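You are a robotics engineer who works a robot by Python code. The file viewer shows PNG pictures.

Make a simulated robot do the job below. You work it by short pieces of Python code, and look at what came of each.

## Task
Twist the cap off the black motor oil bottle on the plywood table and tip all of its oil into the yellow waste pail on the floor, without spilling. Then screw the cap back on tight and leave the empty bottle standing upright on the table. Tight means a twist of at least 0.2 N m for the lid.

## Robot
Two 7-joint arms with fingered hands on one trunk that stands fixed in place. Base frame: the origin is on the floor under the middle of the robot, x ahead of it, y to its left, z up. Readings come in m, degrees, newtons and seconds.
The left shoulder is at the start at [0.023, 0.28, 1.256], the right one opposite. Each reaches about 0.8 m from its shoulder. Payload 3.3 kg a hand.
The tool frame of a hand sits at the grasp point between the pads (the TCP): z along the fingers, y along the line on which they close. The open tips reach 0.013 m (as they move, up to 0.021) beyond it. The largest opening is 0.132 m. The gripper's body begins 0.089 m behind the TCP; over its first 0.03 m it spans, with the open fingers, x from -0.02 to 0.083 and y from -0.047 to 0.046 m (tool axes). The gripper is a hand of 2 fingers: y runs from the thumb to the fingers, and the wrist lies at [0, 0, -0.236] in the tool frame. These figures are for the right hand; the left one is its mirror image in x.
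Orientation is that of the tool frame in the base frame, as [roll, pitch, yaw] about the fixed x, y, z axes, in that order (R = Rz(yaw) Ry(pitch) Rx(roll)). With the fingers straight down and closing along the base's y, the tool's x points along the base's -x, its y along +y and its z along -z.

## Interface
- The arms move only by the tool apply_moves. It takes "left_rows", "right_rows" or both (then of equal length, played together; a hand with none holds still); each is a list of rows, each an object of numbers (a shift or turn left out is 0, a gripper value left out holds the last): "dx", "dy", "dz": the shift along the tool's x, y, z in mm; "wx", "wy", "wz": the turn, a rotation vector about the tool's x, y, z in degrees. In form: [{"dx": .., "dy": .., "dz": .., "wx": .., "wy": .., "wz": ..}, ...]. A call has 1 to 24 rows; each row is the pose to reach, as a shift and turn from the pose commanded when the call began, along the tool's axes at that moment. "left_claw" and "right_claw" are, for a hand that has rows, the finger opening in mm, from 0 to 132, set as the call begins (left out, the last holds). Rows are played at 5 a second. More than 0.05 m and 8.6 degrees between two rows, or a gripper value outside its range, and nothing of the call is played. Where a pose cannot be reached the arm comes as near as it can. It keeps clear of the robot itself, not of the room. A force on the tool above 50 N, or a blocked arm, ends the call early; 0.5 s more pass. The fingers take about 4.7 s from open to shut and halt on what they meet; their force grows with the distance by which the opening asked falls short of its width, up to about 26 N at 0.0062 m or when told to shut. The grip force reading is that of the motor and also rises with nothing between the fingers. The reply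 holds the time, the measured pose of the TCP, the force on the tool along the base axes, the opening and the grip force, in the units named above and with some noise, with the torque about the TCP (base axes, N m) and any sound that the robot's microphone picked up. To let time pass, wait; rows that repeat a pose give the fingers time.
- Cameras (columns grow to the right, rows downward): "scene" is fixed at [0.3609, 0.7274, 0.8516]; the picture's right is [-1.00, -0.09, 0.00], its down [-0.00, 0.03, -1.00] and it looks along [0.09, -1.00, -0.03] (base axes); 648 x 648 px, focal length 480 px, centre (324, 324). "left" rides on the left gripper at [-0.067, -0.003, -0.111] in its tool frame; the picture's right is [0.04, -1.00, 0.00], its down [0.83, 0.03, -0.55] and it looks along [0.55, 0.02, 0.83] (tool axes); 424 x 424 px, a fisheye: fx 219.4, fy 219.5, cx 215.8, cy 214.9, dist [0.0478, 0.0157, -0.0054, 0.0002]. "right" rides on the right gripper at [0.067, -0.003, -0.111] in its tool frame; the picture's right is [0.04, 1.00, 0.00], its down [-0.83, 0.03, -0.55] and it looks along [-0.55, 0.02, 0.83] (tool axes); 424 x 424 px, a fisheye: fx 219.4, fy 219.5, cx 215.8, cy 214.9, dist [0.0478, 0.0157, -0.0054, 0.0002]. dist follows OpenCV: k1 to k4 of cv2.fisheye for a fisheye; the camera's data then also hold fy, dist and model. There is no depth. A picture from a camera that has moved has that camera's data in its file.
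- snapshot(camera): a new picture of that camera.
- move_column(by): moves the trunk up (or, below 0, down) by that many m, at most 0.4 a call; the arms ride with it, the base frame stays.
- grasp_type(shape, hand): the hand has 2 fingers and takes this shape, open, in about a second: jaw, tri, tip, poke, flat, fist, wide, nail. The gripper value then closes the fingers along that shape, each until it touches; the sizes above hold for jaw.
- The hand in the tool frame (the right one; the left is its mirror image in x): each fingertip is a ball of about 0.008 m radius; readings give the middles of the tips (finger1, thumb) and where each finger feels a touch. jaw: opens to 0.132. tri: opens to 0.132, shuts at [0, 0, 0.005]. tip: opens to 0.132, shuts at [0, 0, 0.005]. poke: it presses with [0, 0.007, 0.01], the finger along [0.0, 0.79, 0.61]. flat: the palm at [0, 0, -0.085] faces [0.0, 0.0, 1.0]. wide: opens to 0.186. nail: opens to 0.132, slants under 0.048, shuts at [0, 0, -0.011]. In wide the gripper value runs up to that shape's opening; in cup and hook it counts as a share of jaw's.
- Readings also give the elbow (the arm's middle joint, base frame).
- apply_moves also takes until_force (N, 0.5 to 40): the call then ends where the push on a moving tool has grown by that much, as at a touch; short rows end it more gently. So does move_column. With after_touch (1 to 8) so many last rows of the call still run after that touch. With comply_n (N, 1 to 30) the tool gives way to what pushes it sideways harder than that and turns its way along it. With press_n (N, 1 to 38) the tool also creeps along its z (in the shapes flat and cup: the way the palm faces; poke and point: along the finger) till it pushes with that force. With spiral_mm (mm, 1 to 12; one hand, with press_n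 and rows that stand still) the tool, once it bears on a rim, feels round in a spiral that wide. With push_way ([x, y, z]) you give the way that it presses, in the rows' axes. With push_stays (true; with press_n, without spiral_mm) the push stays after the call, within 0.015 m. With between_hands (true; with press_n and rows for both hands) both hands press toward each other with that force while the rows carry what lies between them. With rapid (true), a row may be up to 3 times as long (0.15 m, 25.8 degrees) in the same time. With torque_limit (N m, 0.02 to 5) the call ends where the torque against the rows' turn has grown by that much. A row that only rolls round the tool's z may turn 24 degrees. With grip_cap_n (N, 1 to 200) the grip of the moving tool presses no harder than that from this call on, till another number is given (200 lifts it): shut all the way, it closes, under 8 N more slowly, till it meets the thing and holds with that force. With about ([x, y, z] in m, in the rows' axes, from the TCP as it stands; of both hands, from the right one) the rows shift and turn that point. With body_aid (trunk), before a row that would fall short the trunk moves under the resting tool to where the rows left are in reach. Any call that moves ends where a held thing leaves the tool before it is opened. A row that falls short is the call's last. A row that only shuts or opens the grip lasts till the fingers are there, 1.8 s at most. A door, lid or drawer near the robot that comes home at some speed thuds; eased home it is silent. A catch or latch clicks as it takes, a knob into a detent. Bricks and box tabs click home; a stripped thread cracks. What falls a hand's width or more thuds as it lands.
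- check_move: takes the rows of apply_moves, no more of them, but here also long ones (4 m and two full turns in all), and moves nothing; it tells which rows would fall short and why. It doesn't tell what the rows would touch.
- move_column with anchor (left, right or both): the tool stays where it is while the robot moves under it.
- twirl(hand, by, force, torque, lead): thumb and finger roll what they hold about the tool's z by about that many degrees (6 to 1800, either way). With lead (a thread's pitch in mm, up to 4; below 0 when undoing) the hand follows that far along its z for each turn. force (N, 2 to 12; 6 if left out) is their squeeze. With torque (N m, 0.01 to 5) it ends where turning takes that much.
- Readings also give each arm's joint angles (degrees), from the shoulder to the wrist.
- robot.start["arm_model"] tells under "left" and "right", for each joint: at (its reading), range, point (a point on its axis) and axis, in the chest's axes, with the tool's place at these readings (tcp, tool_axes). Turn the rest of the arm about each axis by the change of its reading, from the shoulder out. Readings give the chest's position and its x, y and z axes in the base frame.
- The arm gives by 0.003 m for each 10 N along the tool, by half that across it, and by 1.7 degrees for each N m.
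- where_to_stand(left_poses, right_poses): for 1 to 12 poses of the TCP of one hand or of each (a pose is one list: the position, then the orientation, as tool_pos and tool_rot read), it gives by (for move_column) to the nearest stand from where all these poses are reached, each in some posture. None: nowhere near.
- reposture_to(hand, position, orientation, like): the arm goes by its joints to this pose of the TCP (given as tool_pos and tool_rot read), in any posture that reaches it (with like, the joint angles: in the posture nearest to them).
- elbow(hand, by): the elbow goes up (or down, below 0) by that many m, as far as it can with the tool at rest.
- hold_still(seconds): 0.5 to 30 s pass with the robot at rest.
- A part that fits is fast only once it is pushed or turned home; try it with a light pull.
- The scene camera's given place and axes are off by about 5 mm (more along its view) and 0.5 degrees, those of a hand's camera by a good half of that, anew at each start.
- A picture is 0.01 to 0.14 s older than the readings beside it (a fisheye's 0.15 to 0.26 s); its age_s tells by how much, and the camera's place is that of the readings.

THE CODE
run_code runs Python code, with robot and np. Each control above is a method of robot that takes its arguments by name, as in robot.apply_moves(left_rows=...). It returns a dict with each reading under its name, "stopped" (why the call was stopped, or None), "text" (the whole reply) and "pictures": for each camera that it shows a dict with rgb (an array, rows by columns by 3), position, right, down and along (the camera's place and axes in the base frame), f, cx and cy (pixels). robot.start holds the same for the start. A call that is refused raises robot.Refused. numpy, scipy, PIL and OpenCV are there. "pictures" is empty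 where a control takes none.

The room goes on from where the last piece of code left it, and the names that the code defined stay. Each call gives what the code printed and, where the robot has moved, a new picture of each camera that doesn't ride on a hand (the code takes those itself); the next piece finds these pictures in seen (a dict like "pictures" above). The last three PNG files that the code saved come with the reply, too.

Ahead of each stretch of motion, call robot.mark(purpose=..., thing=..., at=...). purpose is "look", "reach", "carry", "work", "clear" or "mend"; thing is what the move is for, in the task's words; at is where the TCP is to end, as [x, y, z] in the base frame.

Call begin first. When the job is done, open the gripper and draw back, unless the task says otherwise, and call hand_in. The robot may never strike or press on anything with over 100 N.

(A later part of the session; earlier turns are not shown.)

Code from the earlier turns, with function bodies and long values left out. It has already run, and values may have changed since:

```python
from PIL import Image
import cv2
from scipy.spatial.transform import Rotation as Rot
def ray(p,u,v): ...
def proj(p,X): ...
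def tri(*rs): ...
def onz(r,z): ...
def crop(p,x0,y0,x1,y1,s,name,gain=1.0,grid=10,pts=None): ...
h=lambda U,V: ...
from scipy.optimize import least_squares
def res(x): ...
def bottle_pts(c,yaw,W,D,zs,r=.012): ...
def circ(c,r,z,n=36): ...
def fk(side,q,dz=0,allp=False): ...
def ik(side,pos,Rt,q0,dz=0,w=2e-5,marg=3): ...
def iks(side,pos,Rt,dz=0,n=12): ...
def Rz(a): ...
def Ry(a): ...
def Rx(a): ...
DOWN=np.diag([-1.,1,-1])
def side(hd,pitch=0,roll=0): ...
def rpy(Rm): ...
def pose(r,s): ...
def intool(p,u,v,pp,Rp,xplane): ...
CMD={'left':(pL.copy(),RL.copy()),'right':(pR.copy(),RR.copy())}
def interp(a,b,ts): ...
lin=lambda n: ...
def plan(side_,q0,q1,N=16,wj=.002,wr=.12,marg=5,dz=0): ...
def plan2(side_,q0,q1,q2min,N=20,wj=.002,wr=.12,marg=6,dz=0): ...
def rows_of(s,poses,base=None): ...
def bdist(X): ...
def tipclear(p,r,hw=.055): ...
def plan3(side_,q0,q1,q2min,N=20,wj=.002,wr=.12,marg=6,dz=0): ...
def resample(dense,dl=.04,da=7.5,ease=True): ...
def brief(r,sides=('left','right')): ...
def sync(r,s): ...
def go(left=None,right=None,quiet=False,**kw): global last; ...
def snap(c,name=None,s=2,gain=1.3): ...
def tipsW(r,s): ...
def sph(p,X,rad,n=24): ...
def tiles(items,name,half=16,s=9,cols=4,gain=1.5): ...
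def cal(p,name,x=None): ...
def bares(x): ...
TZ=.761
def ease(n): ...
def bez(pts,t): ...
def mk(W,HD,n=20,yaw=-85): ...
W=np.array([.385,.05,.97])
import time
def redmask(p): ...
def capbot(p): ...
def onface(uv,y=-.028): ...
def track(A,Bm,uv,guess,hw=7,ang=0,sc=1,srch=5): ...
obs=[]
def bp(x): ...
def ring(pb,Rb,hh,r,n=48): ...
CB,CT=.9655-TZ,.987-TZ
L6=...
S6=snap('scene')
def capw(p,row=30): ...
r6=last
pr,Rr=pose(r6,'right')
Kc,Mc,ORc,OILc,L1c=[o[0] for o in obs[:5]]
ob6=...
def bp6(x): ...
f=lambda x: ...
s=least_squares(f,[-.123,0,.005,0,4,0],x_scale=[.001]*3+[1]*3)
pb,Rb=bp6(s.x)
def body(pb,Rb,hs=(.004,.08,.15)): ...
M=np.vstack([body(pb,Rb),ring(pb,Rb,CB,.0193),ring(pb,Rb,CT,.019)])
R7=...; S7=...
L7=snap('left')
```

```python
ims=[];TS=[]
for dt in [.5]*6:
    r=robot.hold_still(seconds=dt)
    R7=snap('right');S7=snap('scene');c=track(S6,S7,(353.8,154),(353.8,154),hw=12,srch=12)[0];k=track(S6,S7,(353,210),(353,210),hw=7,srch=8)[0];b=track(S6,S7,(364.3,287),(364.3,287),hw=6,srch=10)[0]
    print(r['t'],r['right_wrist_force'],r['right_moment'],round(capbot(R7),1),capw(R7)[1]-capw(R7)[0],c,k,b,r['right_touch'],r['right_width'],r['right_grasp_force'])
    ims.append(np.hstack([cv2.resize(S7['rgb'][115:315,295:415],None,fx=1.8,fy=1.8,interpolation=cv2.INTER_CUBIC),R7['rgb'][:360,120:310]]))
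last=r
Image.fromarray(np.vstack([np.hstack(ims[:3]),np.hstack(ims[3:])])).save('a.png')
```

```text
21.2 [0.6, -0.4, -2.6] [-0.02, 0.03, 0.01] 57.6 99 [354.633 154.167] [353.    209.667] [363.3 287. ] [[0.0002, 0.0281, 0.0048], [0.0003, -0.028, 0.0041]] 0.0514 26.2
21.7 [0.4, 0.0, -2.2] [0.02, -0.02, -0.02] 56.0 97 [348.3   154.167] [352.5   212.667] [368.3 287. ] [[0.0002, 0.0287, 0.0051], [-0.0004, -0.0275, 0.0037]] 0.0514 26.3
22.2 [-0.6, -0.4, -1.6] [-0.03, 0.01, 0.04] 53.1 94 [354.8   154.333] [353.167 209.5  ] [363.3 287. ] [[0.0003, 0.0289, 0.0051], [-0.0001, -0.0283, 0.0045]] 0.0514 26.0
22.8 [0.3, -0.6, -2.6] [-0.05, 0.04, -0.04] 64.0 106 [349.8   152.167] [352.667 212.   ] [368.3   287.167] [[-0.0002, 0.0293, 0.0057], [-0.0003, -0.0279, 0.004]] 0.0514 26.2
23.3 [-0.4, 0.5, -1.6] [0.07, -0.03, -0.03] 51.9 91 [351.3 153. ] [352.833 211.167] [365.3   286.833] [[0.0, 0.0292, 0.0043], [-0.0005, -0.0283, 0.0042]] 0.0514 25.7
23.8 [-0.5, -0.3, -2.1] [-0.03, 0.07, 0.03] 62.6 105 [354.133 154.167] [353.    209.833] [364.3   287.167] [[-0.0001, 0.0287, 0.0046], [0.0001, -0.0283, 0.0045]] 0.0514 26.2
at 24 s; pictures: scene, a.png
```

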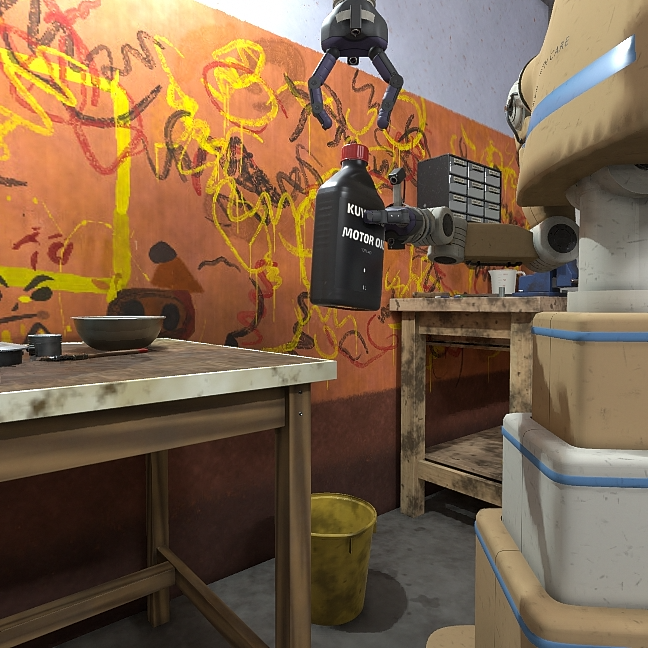

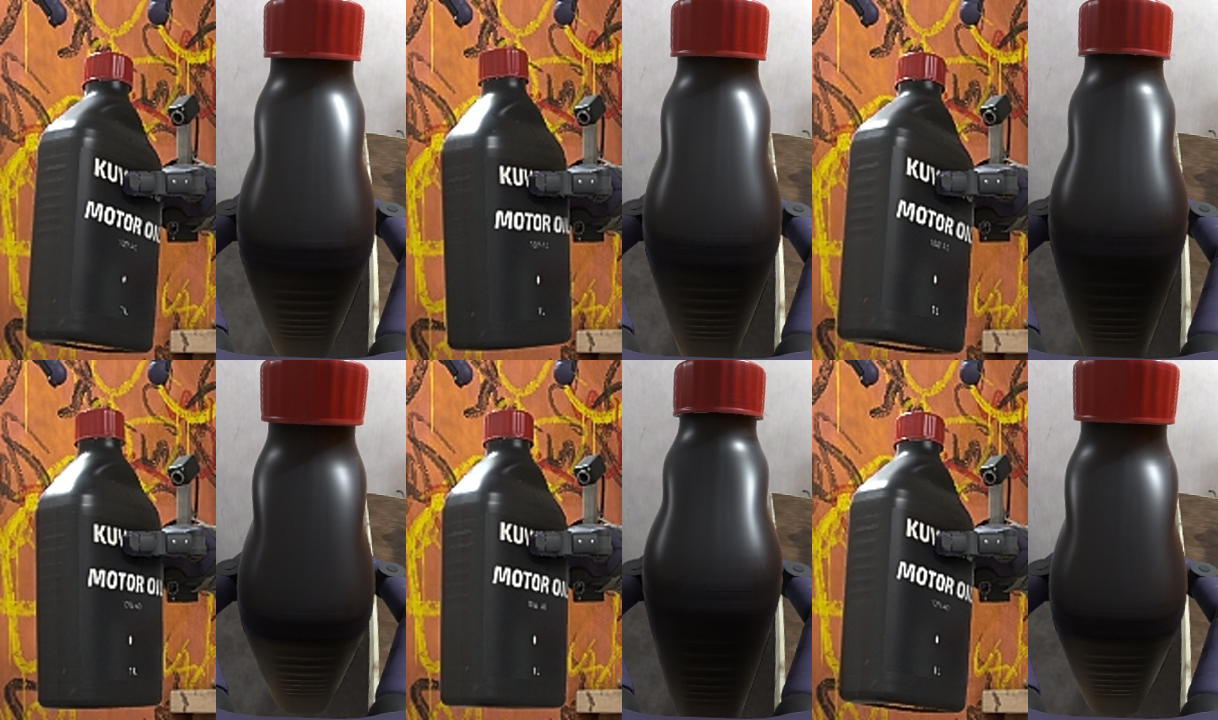

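```python
L8=snap('left')
def captop(p,name,z0,guess=None):
    # fit cap silhouette (two rings, upright) to the red blob's convex outline
    a=p['rgb'].astype(np.float32);d=cv2.resize(a[...,0]-a[...,1],None,fx=4,fy=4,interpolation=cv2.INTER_CUBIC)
    m=(d>55).astype(np.uint8);cs,_=cv2.findContours(m,cv2.RETR_EXTERNAL,cv2.CHAIN_APPROX_NONE)
    pc=cal(p,name);g=proj(pc,guess)[0]
    c=min([c for c in cs if len(c)>200],key=lambda c:np.linalg.norm((c[:,0].mean(0)+.5)/4-.5-g))[:,0];c=(c+.5)/4-.5
    an=np.linspace(0,2*np.pi,24,endpoint=False);D=np.stack([np.cos(an),np.sin(an)]);sup=(c@D).max(0)
    def f(x):
        P_=proj(pc,np.vstack([circ(x,x[2]+.0003,z0-.011,72),circ(x,x[2],z0+.009,72),circ(x,x[2]-.0015,z0+.0108,72)]));return (P_@D).max(0)-sup
    s=least_squares(f,[guess[0],guess[1],.019],x_scale=.001);return s.x,np.abs(s.fun).max()
pr,Rr=pose(last,'right');u55=Rz(55)@[1,0,0];v55=Rz(55)@[0,-1,0]
for p in [L6,L7,L8]:
    x,e=captop(p,'left',1.063,[.383,.048,1.063]);d=np.r_[x[:2],0]-pr;print((x*1000).round(1),round(e,2),'along',d@u55*1000,'lateral',d@v55*1000)
for a in [-.006,-.004,-.002]: print(a,proj(cal(S7,'scene'),pr+u55*a+[0,0,.092]))
brief(last)
capm=pr+u55*-.003+[0,0,.092]
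tg=(capm+[0,0,.008],Rz(-35)@DOWN)
lp=interp(CMD['left'],tg,lin(4));rp=[CMD['right']]*4
rp+=interp(CMD['right'],(W+u55*.028+[0,0,.009],side(55)),lin(3));lp+=[tg]*3
lp+=[(tg[0],Rz(-35+a)@DOWN) for a in range(20,281,20)];rp+=[rp[-1]]*14
print(robot.check_move(left_rows=rows_of('left',lp),right_rows=rows_of('right',rp))['text'])
```

```text
[385.4  53.7  19.7] 1.43 along 3.485822619563712 lateral -1.6593226145712878
[387.2  52.6  19.1] 1.52 along 3.6254080556681663 lateral 0.42082946607094046
[379.7  41.9  19. ] 1.67 along -9.54052031154534 lateral 0.3981375104778612
-0.006 [[352.329 153.994]]
-0.004 [[351.47  153.645]]
-0.002 [[350.606 153.294]]
t 23.8 stopped None trunk [-0.537, 0.224]
  left [0.379, 0.0473, 1.1114] err mm [-3.2  1.3  0.7] deg [-0.2  0.4  0.2] F [-0.6, -0.3, -0.4] M [-0.01, -0.01, 0.0] w 0.0619 g 0.0 q [144.4, -10.7, -135.7, 89.2, -30.5, 53.1, -157.7]
  right [0.3848, 0.0499, 0.9714] err mm [-0.2 -0.1  1.4] deg [-0.1  0.1  0.1] F [-0.5, -0.3, -2.1] M [-0.03, 0.07, 0.03] w 0.0514 g 26.2 q [-7.2, -8.6, -11.0, 106.4, -46.1, -18.8, 90.2]
   left_mean force : [0.11, -0.08, -0.01]
   right_mean force : [0.0, 0.25, -2.7]
   right_touch : [[-0.0001, 0.0287, 0.0046], [0.0001, -0.0283, 0.0045]]
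every row is in reach
left fingertips at the last pose, as now bent (base frame): [[0.416, 0.033, 1.067], [0.345, 0.066, 1.067]]
right fingertips at the last pose, as now bent (base frame): [[0.431, 0.058, 0.98], [0.375, 0.095, 0.979]]
at 24 s; pictures: scene
```

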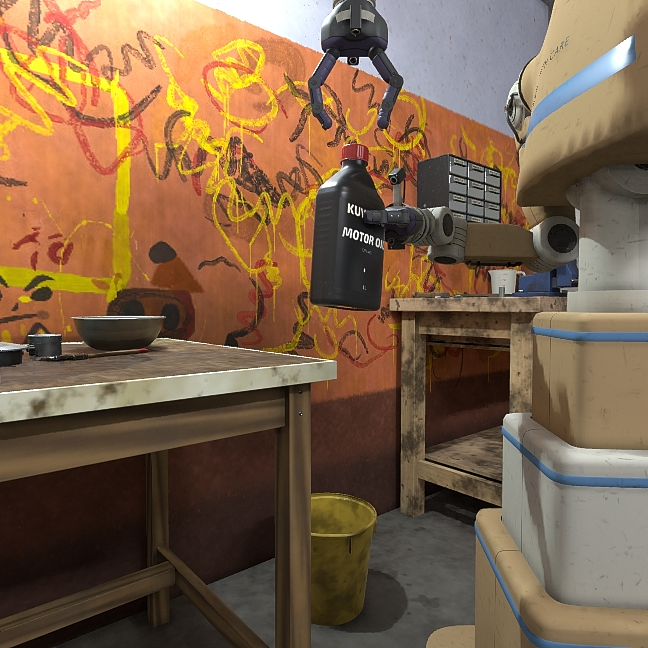

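```python
def comp(s,p,Rm,r=None):
    pm,Rmm=pose(r or last,s);return np.array(p)+(CMD[s][0]-pm),Rot.from_matrix(CMD[s][1]@Rmm.T@Rm).as_matrix()
capm=pr+u55*-.002+v55*.0003+[0,0,.092]
tg=comp('left',capm+[0,0,.007],Rz(-35)@DOWN)
robot.mark(purpose='reach',thing='cap of the oil bottle',at=(capm+[0,0,.007]).tolist())
n=11;e=ease(n);er=np.r_[ease(n-1),1]
lp=[(CMD['left'][0]*(1-t)+tg[0]*t,interp(CMD['left'],tg,[s])[0][1]) for t,s in zip(e**1.5,er)]
r=go(left=lp,left_claw=66)
L9=snap('left','left.png');R9=snap('right','right.png');S9=snap('scene')
crop(S9,295,95,415,235,7,'a.png',1.6,pts=proj(cal(S9,'scene'),tipsW(r,'left')))
x,e=captop(L9,'left',1.063,[.383,.048,1.063]);d=np.r_[x[:2],0]-tipsW(r,'left').mean(0);print((x*1000).round(1),round(e,2),'along',d@u55*1000,'lateral',d@v55*1000,r['left_fingertips'],capm.round(4).tolist())
```

```text
t 26.2 stopped None trunk [-0.537, 0.224]
  left [0.3848, 0.0484, 1.0699] err mm [-2.3  1.6  0.2] deg [-0.1  0.3 -0.1] F [-1.0, 0.1, 0.0] M [0.01, -0.01, 0.01] w 0.0656 g 0.0 q [133.0, -8.0, -126.1, 87.8, -48.4, 43.1, -116.9]
  right [0.3847, 0.0499, 0.9715] err mm [-0.3 -0.1  1.5] deg [-0.1  0.1  0.1] F [0.4, 0.7, -2.7] M [0.01, 0.0, 0.02] w 0.0514 g 26.0 q [-7.3, -8.6, -11.0, 106.4, -46.1, -18.8, 90.1]
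   right_touch : [[0.0, 0.0291, 0.0049], [0.0004, -0.0279, 0.0038]]
   left joints allow a turn about the tool's z of : [70.0, -300.0]
[387.4  51.4  19.1] 1.06 along 4.305752372358154 lateral 0.32654042854563786 [[0.0005, 0.041, 0.0049], [-0.0006, -0.0418, 0.0055]] [0.3839, 0.0481, 1.0634]
at 26 s; pictures: scene, left.png, right.png, a.png
```

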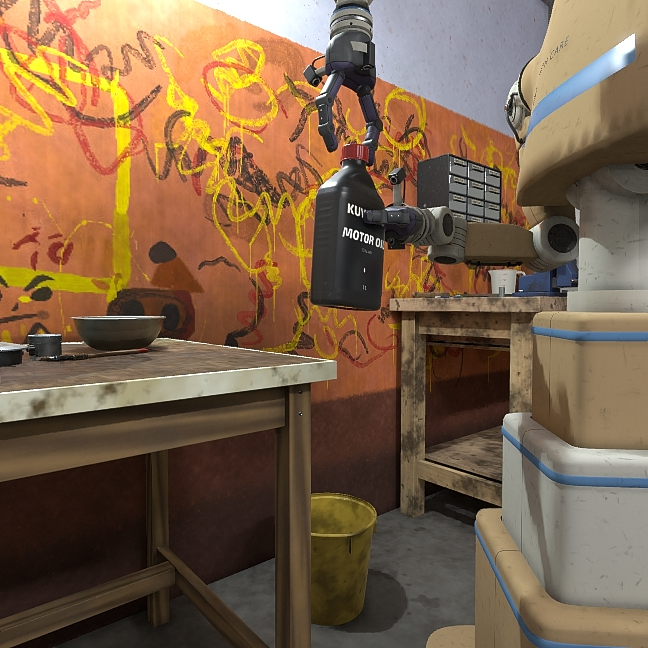

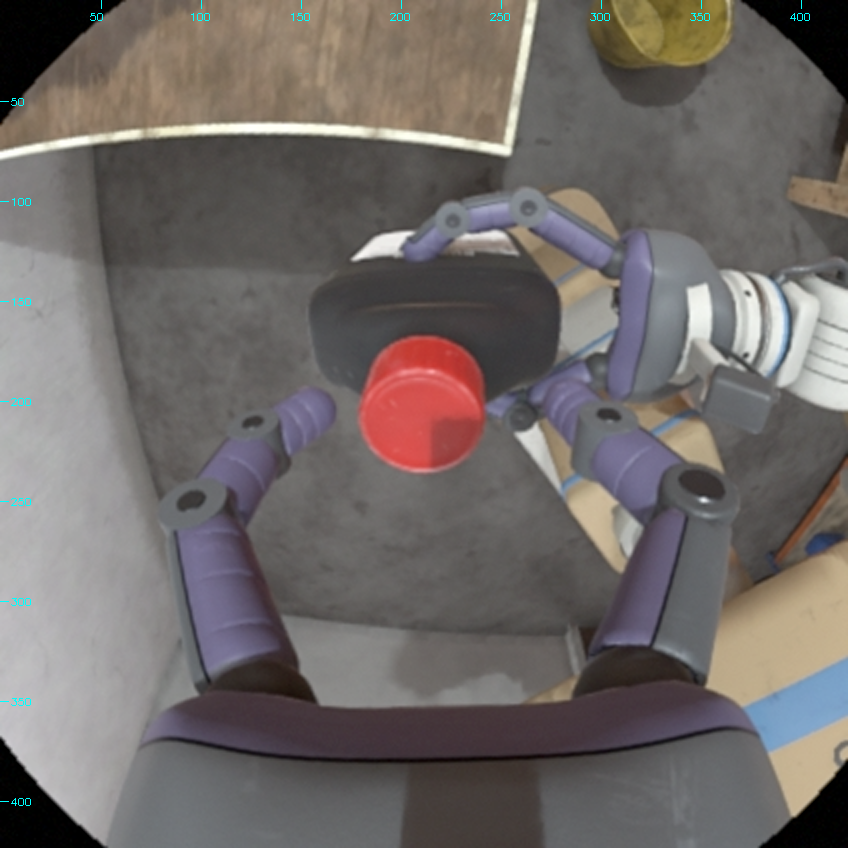

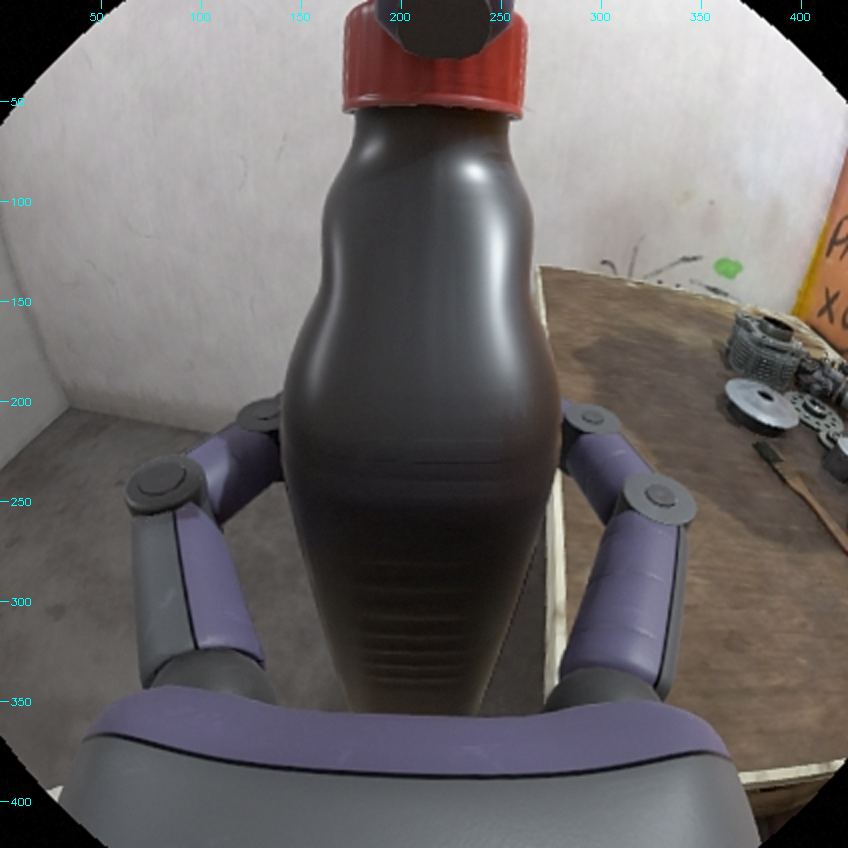

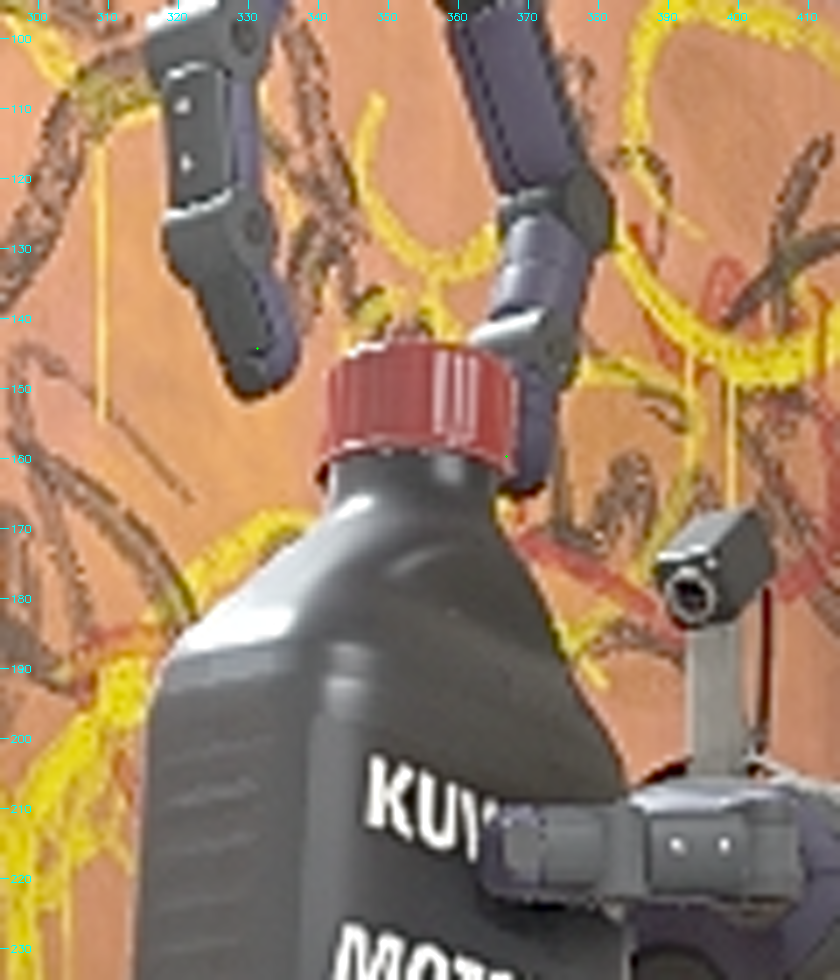

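```python
p,Rm=CMD['left']
r=go(left=[(p-v55*.0005-[0,0,.0005],Rm)]*5,left_claw=0)
print(r['left_fingertips'])
L10=snap('left','left.png');R10=snap('right','right.png');S10=snap('scene')
crop(S10,295,115,415,315,6,'a.png',1.6,pts=proj(cal(S10,'scene'),tipsW(r,'left')))
```

```text
t 29.0 stopped None trunk [-0.537, 0.224]
  left [0.3849, 0.0484, 1.0697] err mm [-1.8  1.3  0.5] deg [ 0.   0.2 -0.1] F [1.2, -0.1, 0.4] M [-0.01, 0.0, 0.02] w 0.0355 g 26.3 q [133.0, -8.0, -126.1, 87.8, -48.4, 43.0, -116.9]
  right [0.3845, 0.0498, 0.9718] err mm [-0.5 -0.2  1.8] deg [-0.3 -0.   0. ] F [-0.4, 0.0, -1.2] M [-0.03, -0.07, -0.04] w 0.0514 g 25.9 q [-7.3, -8.6, -11.0, 106.5, -46.1, -18.8, 90.0]
   left_mean force : [1.09, -0.27, 0.14]
   left_touch : [[0.001, 0.0147, 0.0039], [0.0016, -0.0237, 0.0039]]
   right_mean force : [-1.1, -0.11, -1.29]
   right_touch : [[-0.0002, 0.0292, 0.0055], [0.0, -0.0276, 0.004]]
   left joints allow a turn about the tool's z of : [70.0, -300.0]
[[-0.0004, 0.02, 0.0031], [0.0001, -0.0295, 0.0039]]
at 29 s; pictures: scene, left.png, right.png, a.png
```

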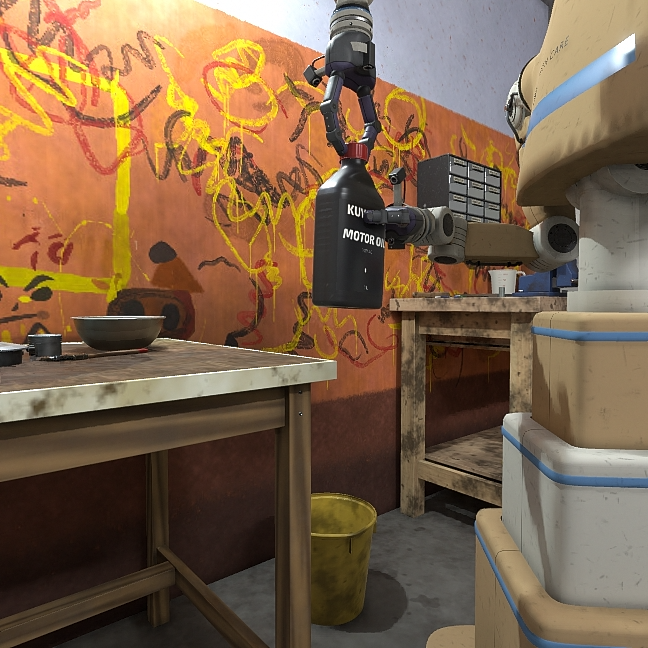

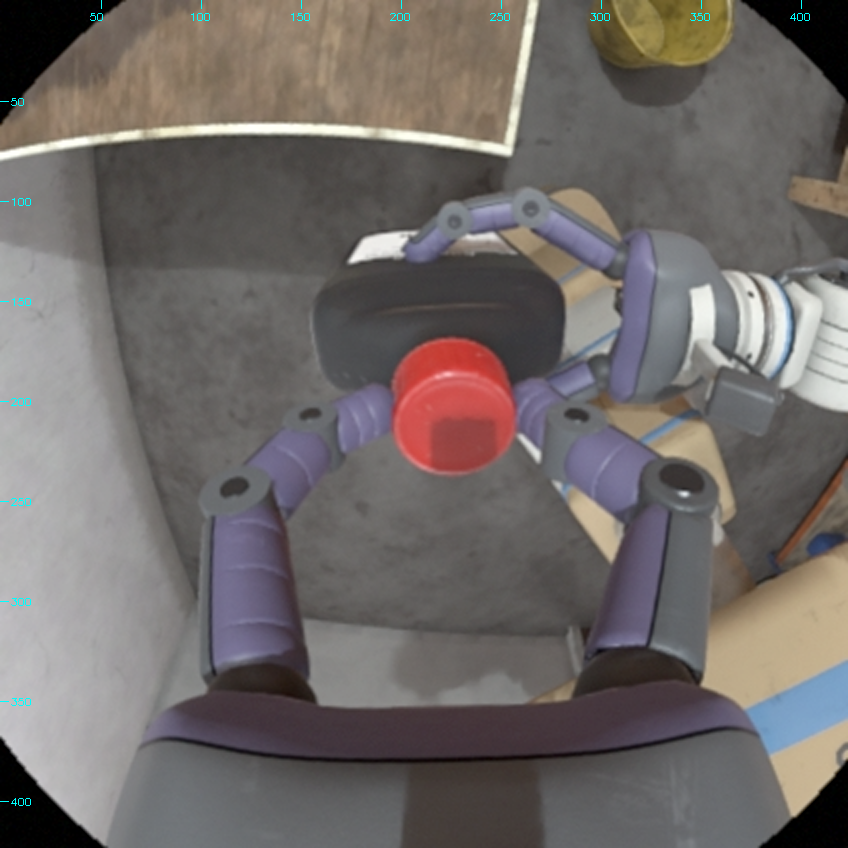

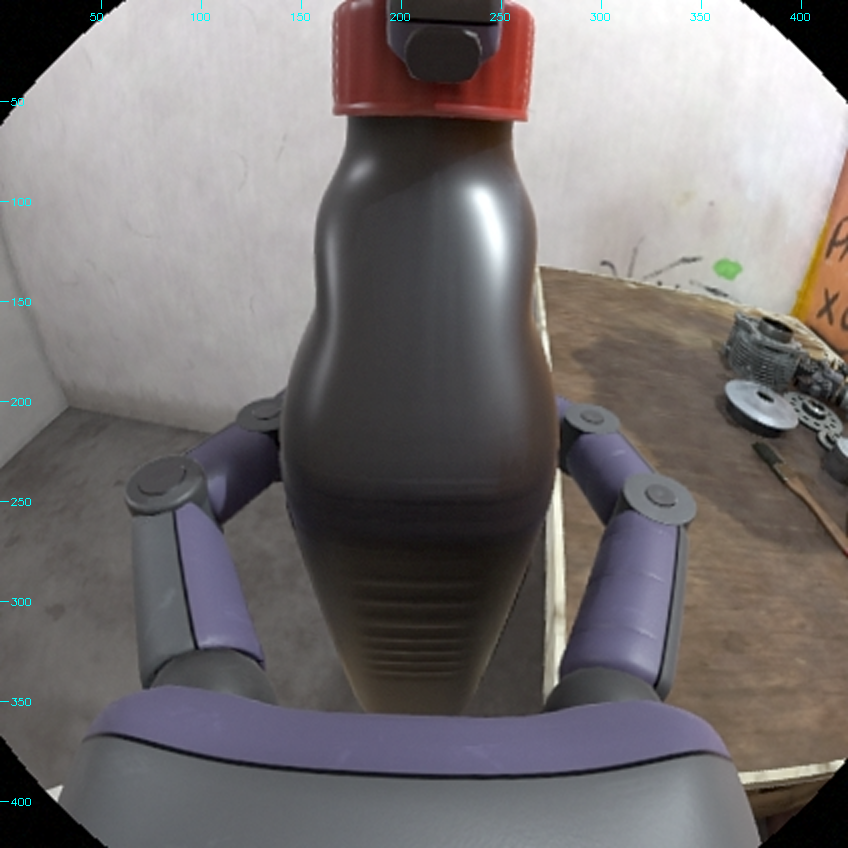

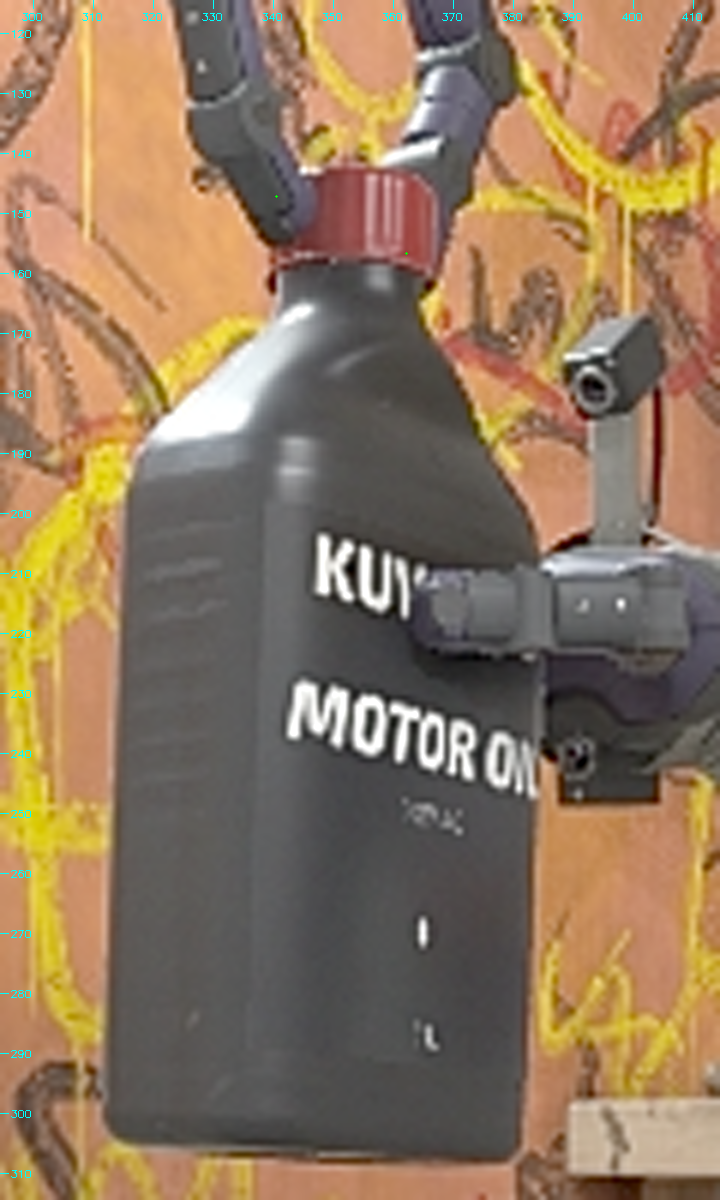

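```python
def capfit_r(p):
    a=p['rgb'].astype(float);d=a[...,0]-a[...,1];o=[]
    for row in range(14,60,4):
        l=d[row-1:row+2].mean(0);i=np.where(l[130:310]>28)[0]+130
        if len(i)>10: 
            a0,b0=i.min(),i.max();o.append((row,a0-(l[a0]-28)/(l[a0]-l[a0-1]),b0+(l[b0]-28)/(l[b0]-l[b0+1])))
    return np.array(o)
print(capfit_r(R10))
crop(L10,140,90,340,250,5,'b.png',1.5)
pr,Rr=pose(last,'right')
ob6=[('scene',S10,Kc,(350.2,209.5)),('scene',S10,Mc,(346.2,233.5)),('scene',S10,onface((263.7,343.3),-.029),(365.4,287)),('scene',S10,onface((263.7,313),-.029),(367,251)),('scene',S10,np.array([.9762-TZ,0,0]),(353.6,153.3)),
('left',L10,np.array([CT,0,0]),(227,209.8)),('right',R10,np.array([CB-.0007,0,0]),(214.5,58.7))]
f=lambda x:np.r_[np.concatenate([proj(cal(p,n),bp6(x)[0]+bp6(x)[1]@X)[0]-o for n,p,X,o in ob6]),x[3]/2]
s=least_squares(f,[-.123,0,.005,0,4,0],x_scale=[.001]*3+[1]*3);print(s.x[:3]*1000,s.x[3:],s.fun)
pb,Rb=bp6(s.x);cm=pb+Rb@[.2152,0,0];pl,Rl=pose(last,'left');print('axis',Rb[:,0],'cap mid',cm*1000,Rr.T@(cm-pr)*1000,Rl.T@(cm-pl)*1000)
M=np.vstack([body(pb,Rb),ring(pb,Rb,CB,.0193),ring(pb,Rb,CT,.019)])
crop(S10,295,115,415,315,6,'a.png',1.6,pts=proj(cal(S10,'scene'),M))
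crop(L10,140,90,340,250,5,'b.png',1.5,pts=proj(cal(L10,'left'),M))
crop(R10,120,0,310,360,3,'c.png',1.5,pts=proj(cal(R10,'right'),M))
```

```text
[[ 14.    166.25  267.597]
 [ 18.    166.182 267.456]
 [ 22.    166.257 267.125]
 [ 26.    166.147 266.844]
 [ 30.    166.278 266.561]
 [ 34.    166.118 266.294]
 [ 38.    166.167 265.966]
 [ 42.    166.2   265.659]
 [ 46.    166.325 265.382]
 [ 50.    166.865 264.835]
 [ 54.    166.622 264.145]
 [ 58.    228.6   263.988]]
[-122.656   -2.199   14.205] [-0.475  7.484  0.644] [-0.834 -0.604  0.885 -0.271  0.5   -0.138 -0.05  -0.858 -0.812  0.806  0.288  4.118  2.243  2.09  -0.238]
axis [-0.021 -0.044  0.999] cap mid [ 380.727   44.677 1063.325] [ 90.697   0.096 -13.835] [ 1.254 -5.484  6.346]
at 29 s; pictures: a.png, b.png, c.png
```

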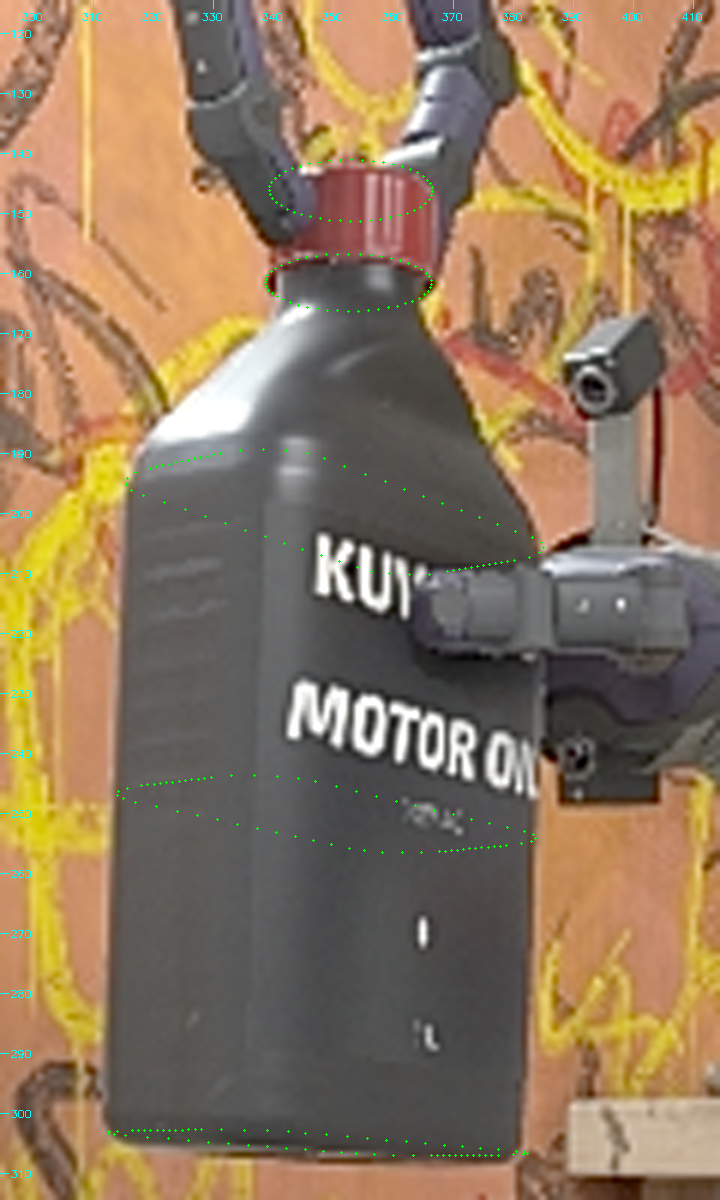

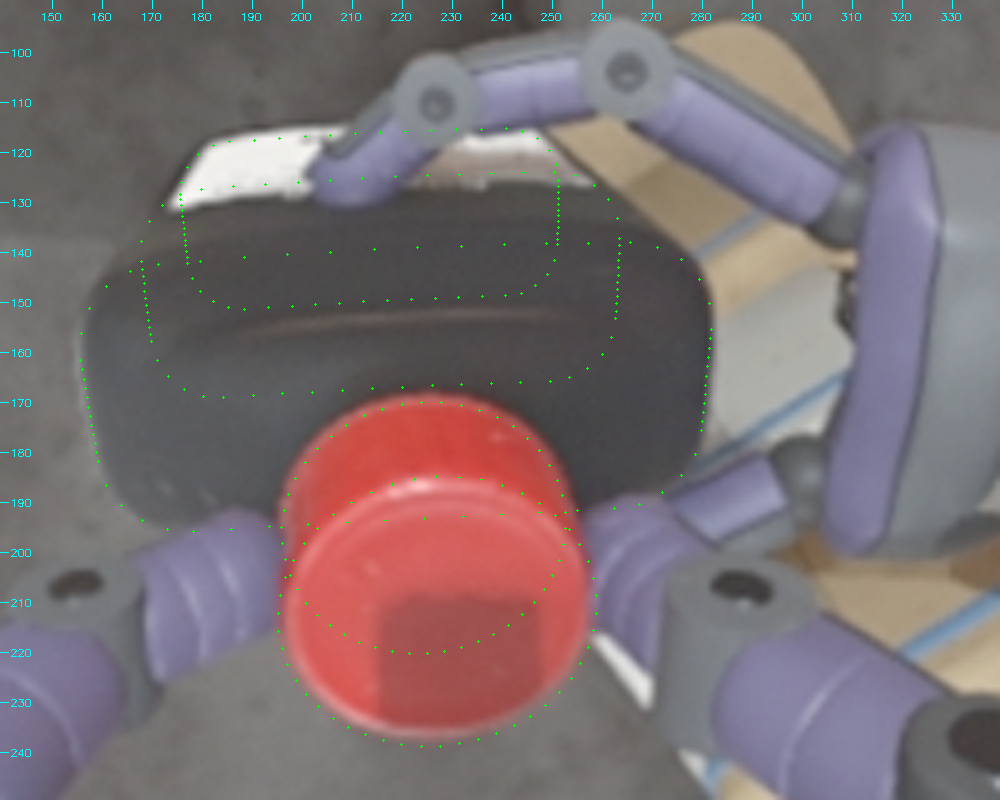

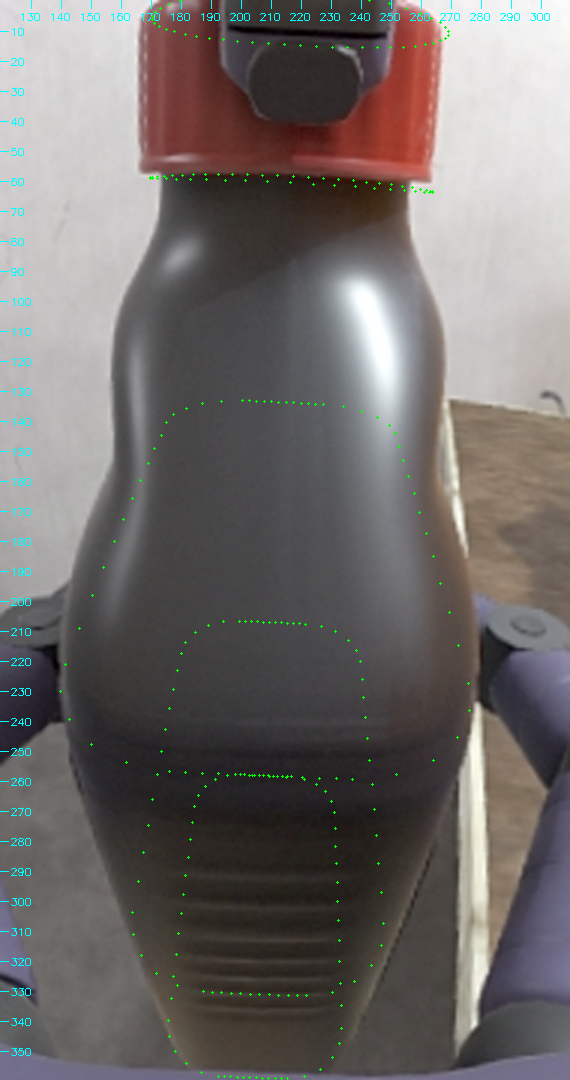

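```python
Rn=side(55,-2.8)
ax=pb+Rb@[.131,0,0];ax=ax+v55*((pr-ax)@v55)
tgt=ax+Rn@[0,0,.015]
robot.mark(purpose='mend',thing='grip on the oil bottle',at=(ax+Rn@[0,0,.026]).tolist())
tg=comp('right',tgt,Rn)
r=go(right=[CMD['right']]*2,right_claw=59)
if r['left_grasp_force']>20 and r['left_width']>.033 and r['right_grasp_force']<3:
    r=go(right=interp(CMD['right'],tg,ease(5)))
print(r['left_fingertips'],r['right_fingertips'])
L11=snap('left');R11=snap('right','right.png');S11=snap('scene')
crop(S11,295,115,415,315,6,'a.png',1.6)
crop(L11,140,90,340,250,5,'b.png',1.5)
```

```text
t 30.0 stopped None trunk [-0.537, 0.224]
  left [0.3835, 0.0484, 1.0695] err mm [-3.2  1.3  0.3] deg [-0.1  0.3 -0.1] F [1.0, 0.2, 0.2] M [-0.05, -0.01, 0.0] w 0.0353 g 26.2 q [133.0, -8.0, -126.1, 87.9, -48.4, 43.0, -116.9]
  right [0.3847, 0.0494, 0.9715] err mm [-0.3 -0.6  1.5] deg [-0.3  0.2  0.1] F [1.0, -0.4, -0.3] M [0.0, 0.03, -0.03] w 0.058 g 0.0 q [-7.3, -8.6, -10.9, 106.4, -46.1, -18.7, 90.2]
   left_mean force : [0.45, 0.33, 0.03]
   left_touch : [[0.0016, 0.0143, 0.0037], [0.0012, -0.0242, 0.0038]]
   right_mean force : [-0.44, -0.09, -0.79]
   right joints allow a turn about the tool's z of : [0.0, -290.0]
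t 31.5 stopped None trunk [-0.537, 0.224]
  left [0.3837, 0.0485, 1.0696] err mm [-3.   1.4  0.4] deg [-0.1  0.3 -0.1] F [-0.3, -0.6, -0.2] M [-0.03, 0.0, 0.01] w 0.0353 g 25.7 q [133.0, -8.0, -126.1, 87.9, -48.4, 43.0, -116.9]
  right [0.3905, 0.0607, 0.9787] err mm [-1.8  0.3  0.5] deg [-0.2  0.   0.1] F [-0.3, 0.5, -0.6] M [0.0, 0.03, 0.01] w 0.059 g 0.1 q [-6.0, -9.7, -10.8, 99.2, -45.5, -7.9, 85.4]
   left_touch : [[0.0009, 0.0154, 0.0048], [0.001, -0.0232, 0.0036]]
   right joints allow a turn about the tool's z of : [0.0, -290.0]
[[-0.0004, 0.02, 0.0031], [0.0001, -0.0295, 0.0039]] [[0.0, 0.0367, 0.0047], [0.0002, -0.0379, 0.0047]]
at 31 s; pictures: scene, right.png, a.png, b.png
```

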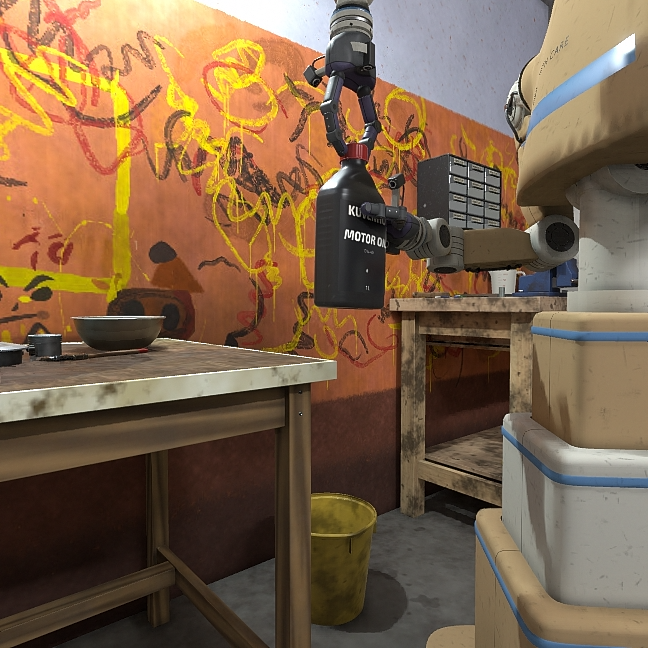

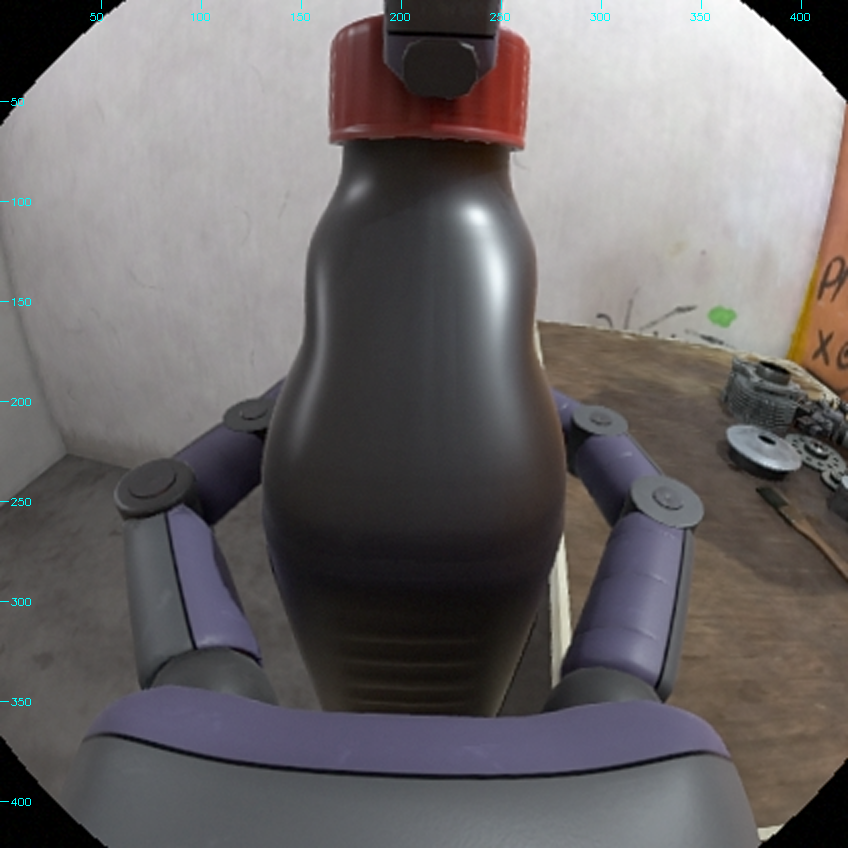

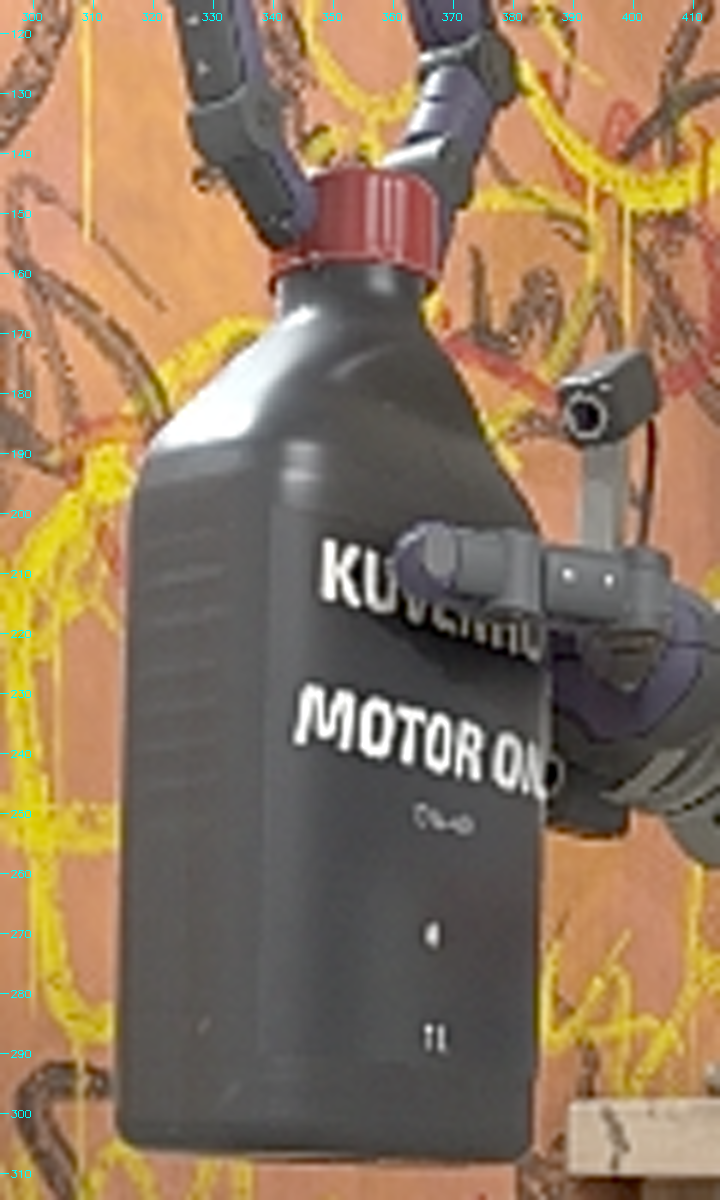

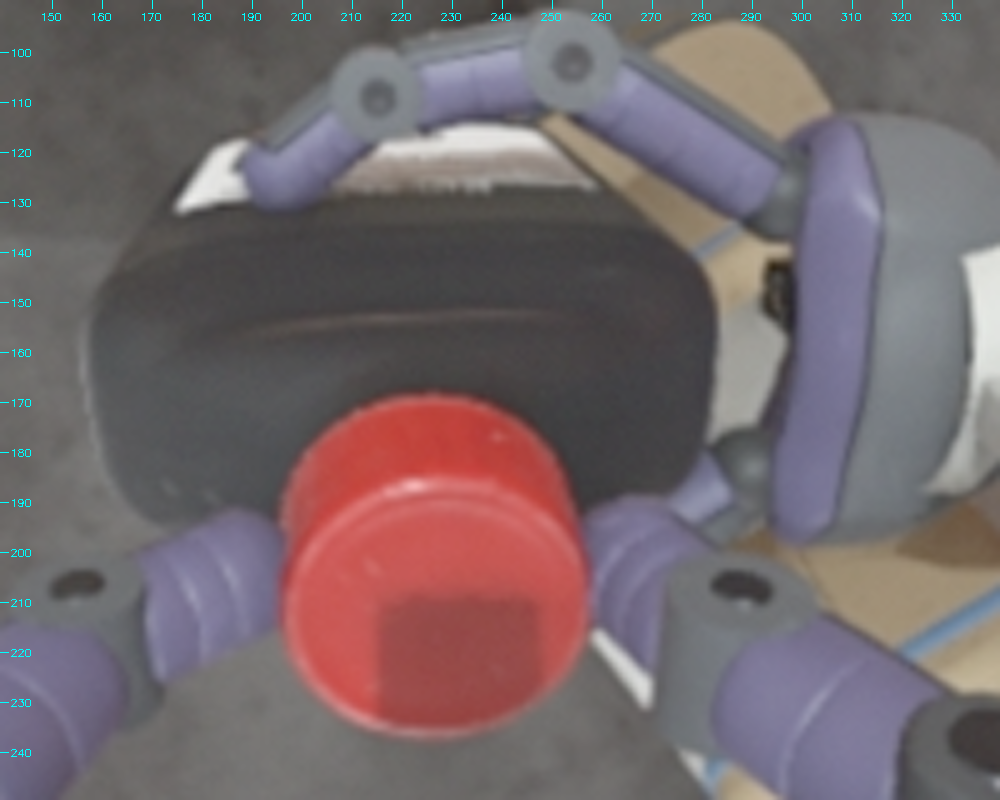

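```python
pr,Rr=pose(last,'right');Rn=side(55,-2.0)
tg=comp('right',pr+Rn@[0,0,.015],Rn)
cmd_before=CMD['right']
r=go(right=interp(CMD['right'],tg,lin(9)),until_force=2.5)
print(r['text'])
print((pose(r,'right')[0]-pr)@u55)
L11=snap('left');R11=snap('right','right.png');S11=snap('scene')
crop(S11,295,115,415,315,6,'a.png',1.6)
crop(L11,140,90,340,250,5,'b.png',1.5)
```

```text
t 33.6 stopped None trunk [-0.537, 0.224]
  left [0.3837, 0.0485, 1.0696] err mm [-3.   1.4  0.4] deg [-0.1  0.3 -0.1] F [-0.3, 0.0, -0.7] M [-0.03, 0.01, 0.02] w 0.0353 g 25.8 q [133.1, -8.0, -126.1, 87.9, -48.4, 43.1, -116.9]
  right [0.3994, 0.0727, 0.9782] err mm [-1.5  0.  -0.5] deg [-0.1  0.1  0.2] F [0.2, -1.2, -0.1] M [-0.02, 0.0, 0.01] w 0.0591 g 0.1 q [-3.7, -8.9, -14.9, 97.6, -41.0, -8.4, 86.3]
   left_touch : [[0.0008, 0.0149, 0.0043], [0.0015, -0.0235, 0.0035]]
   right joints allow a turn about the tool's z of : [0.0, -320.0]
t: 33.6
left_tool_pos: [0.3837, 0.0485, 1.0696]
left_tool_rot: [179.8, 0.0, 144.7]
left_wrist_force: [-0.3, 0.0, -0.7]
left_moment: [-0.03, 0.01, 0.02]
left_width: 0.0353
left_grasp_force: 25.8
left_shape: jaw
left_fingertips: [[-0.0004, 0.02, 0.0031], [0.0001, -0.0295, 0.0039]]
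left_touch: [[0.0008, 0.0149, 0.0043], [0.0015, -0.0235, 0.0035]]
left_joint angles: [133.1, -8.0, -126.1, 87.9, -48.4, 43.1, -116.9]
left_elbow: [0.2466, 0.2185, 1.4375]
right_tool_pos: [0.3994, 0.0727, 0.9782]
right_tool_rot: [-3.5, -87.9, -121.4]
right_wrist_force: [0.2, -1.2, -0.1]
right_moment: [-0.02, 0.0, 0.01]
right_width: 0.0591
right_grasp_force: 0.1
right_shape: jaw
right_fingertips: [[0.0, 0.0367, 0.0047], [0.0002, -0.0379, 0.0047]]
right_joint angles: [-3.7, -8.9, -14.9, 97.6, -41.0, -8.4, 86.3]
right_elbow: [0.0311, -0.2278, 0.9693]
right joints allow a turn about the tool's z of: [0.0, -320.0]
trunk travel left (down, up): [-0.537, 0.224]
chest position: [0.0063, 0.0005, 1.2556]
chest axes: [[0.9999, 0.0, -0.0156], [0.0, 1.0, 0.0002], [0.0156, -0.0002, 0.9999]]
0.014934654814992194
at 34 s; pictures: scene, right.png, a.png, b.png
```

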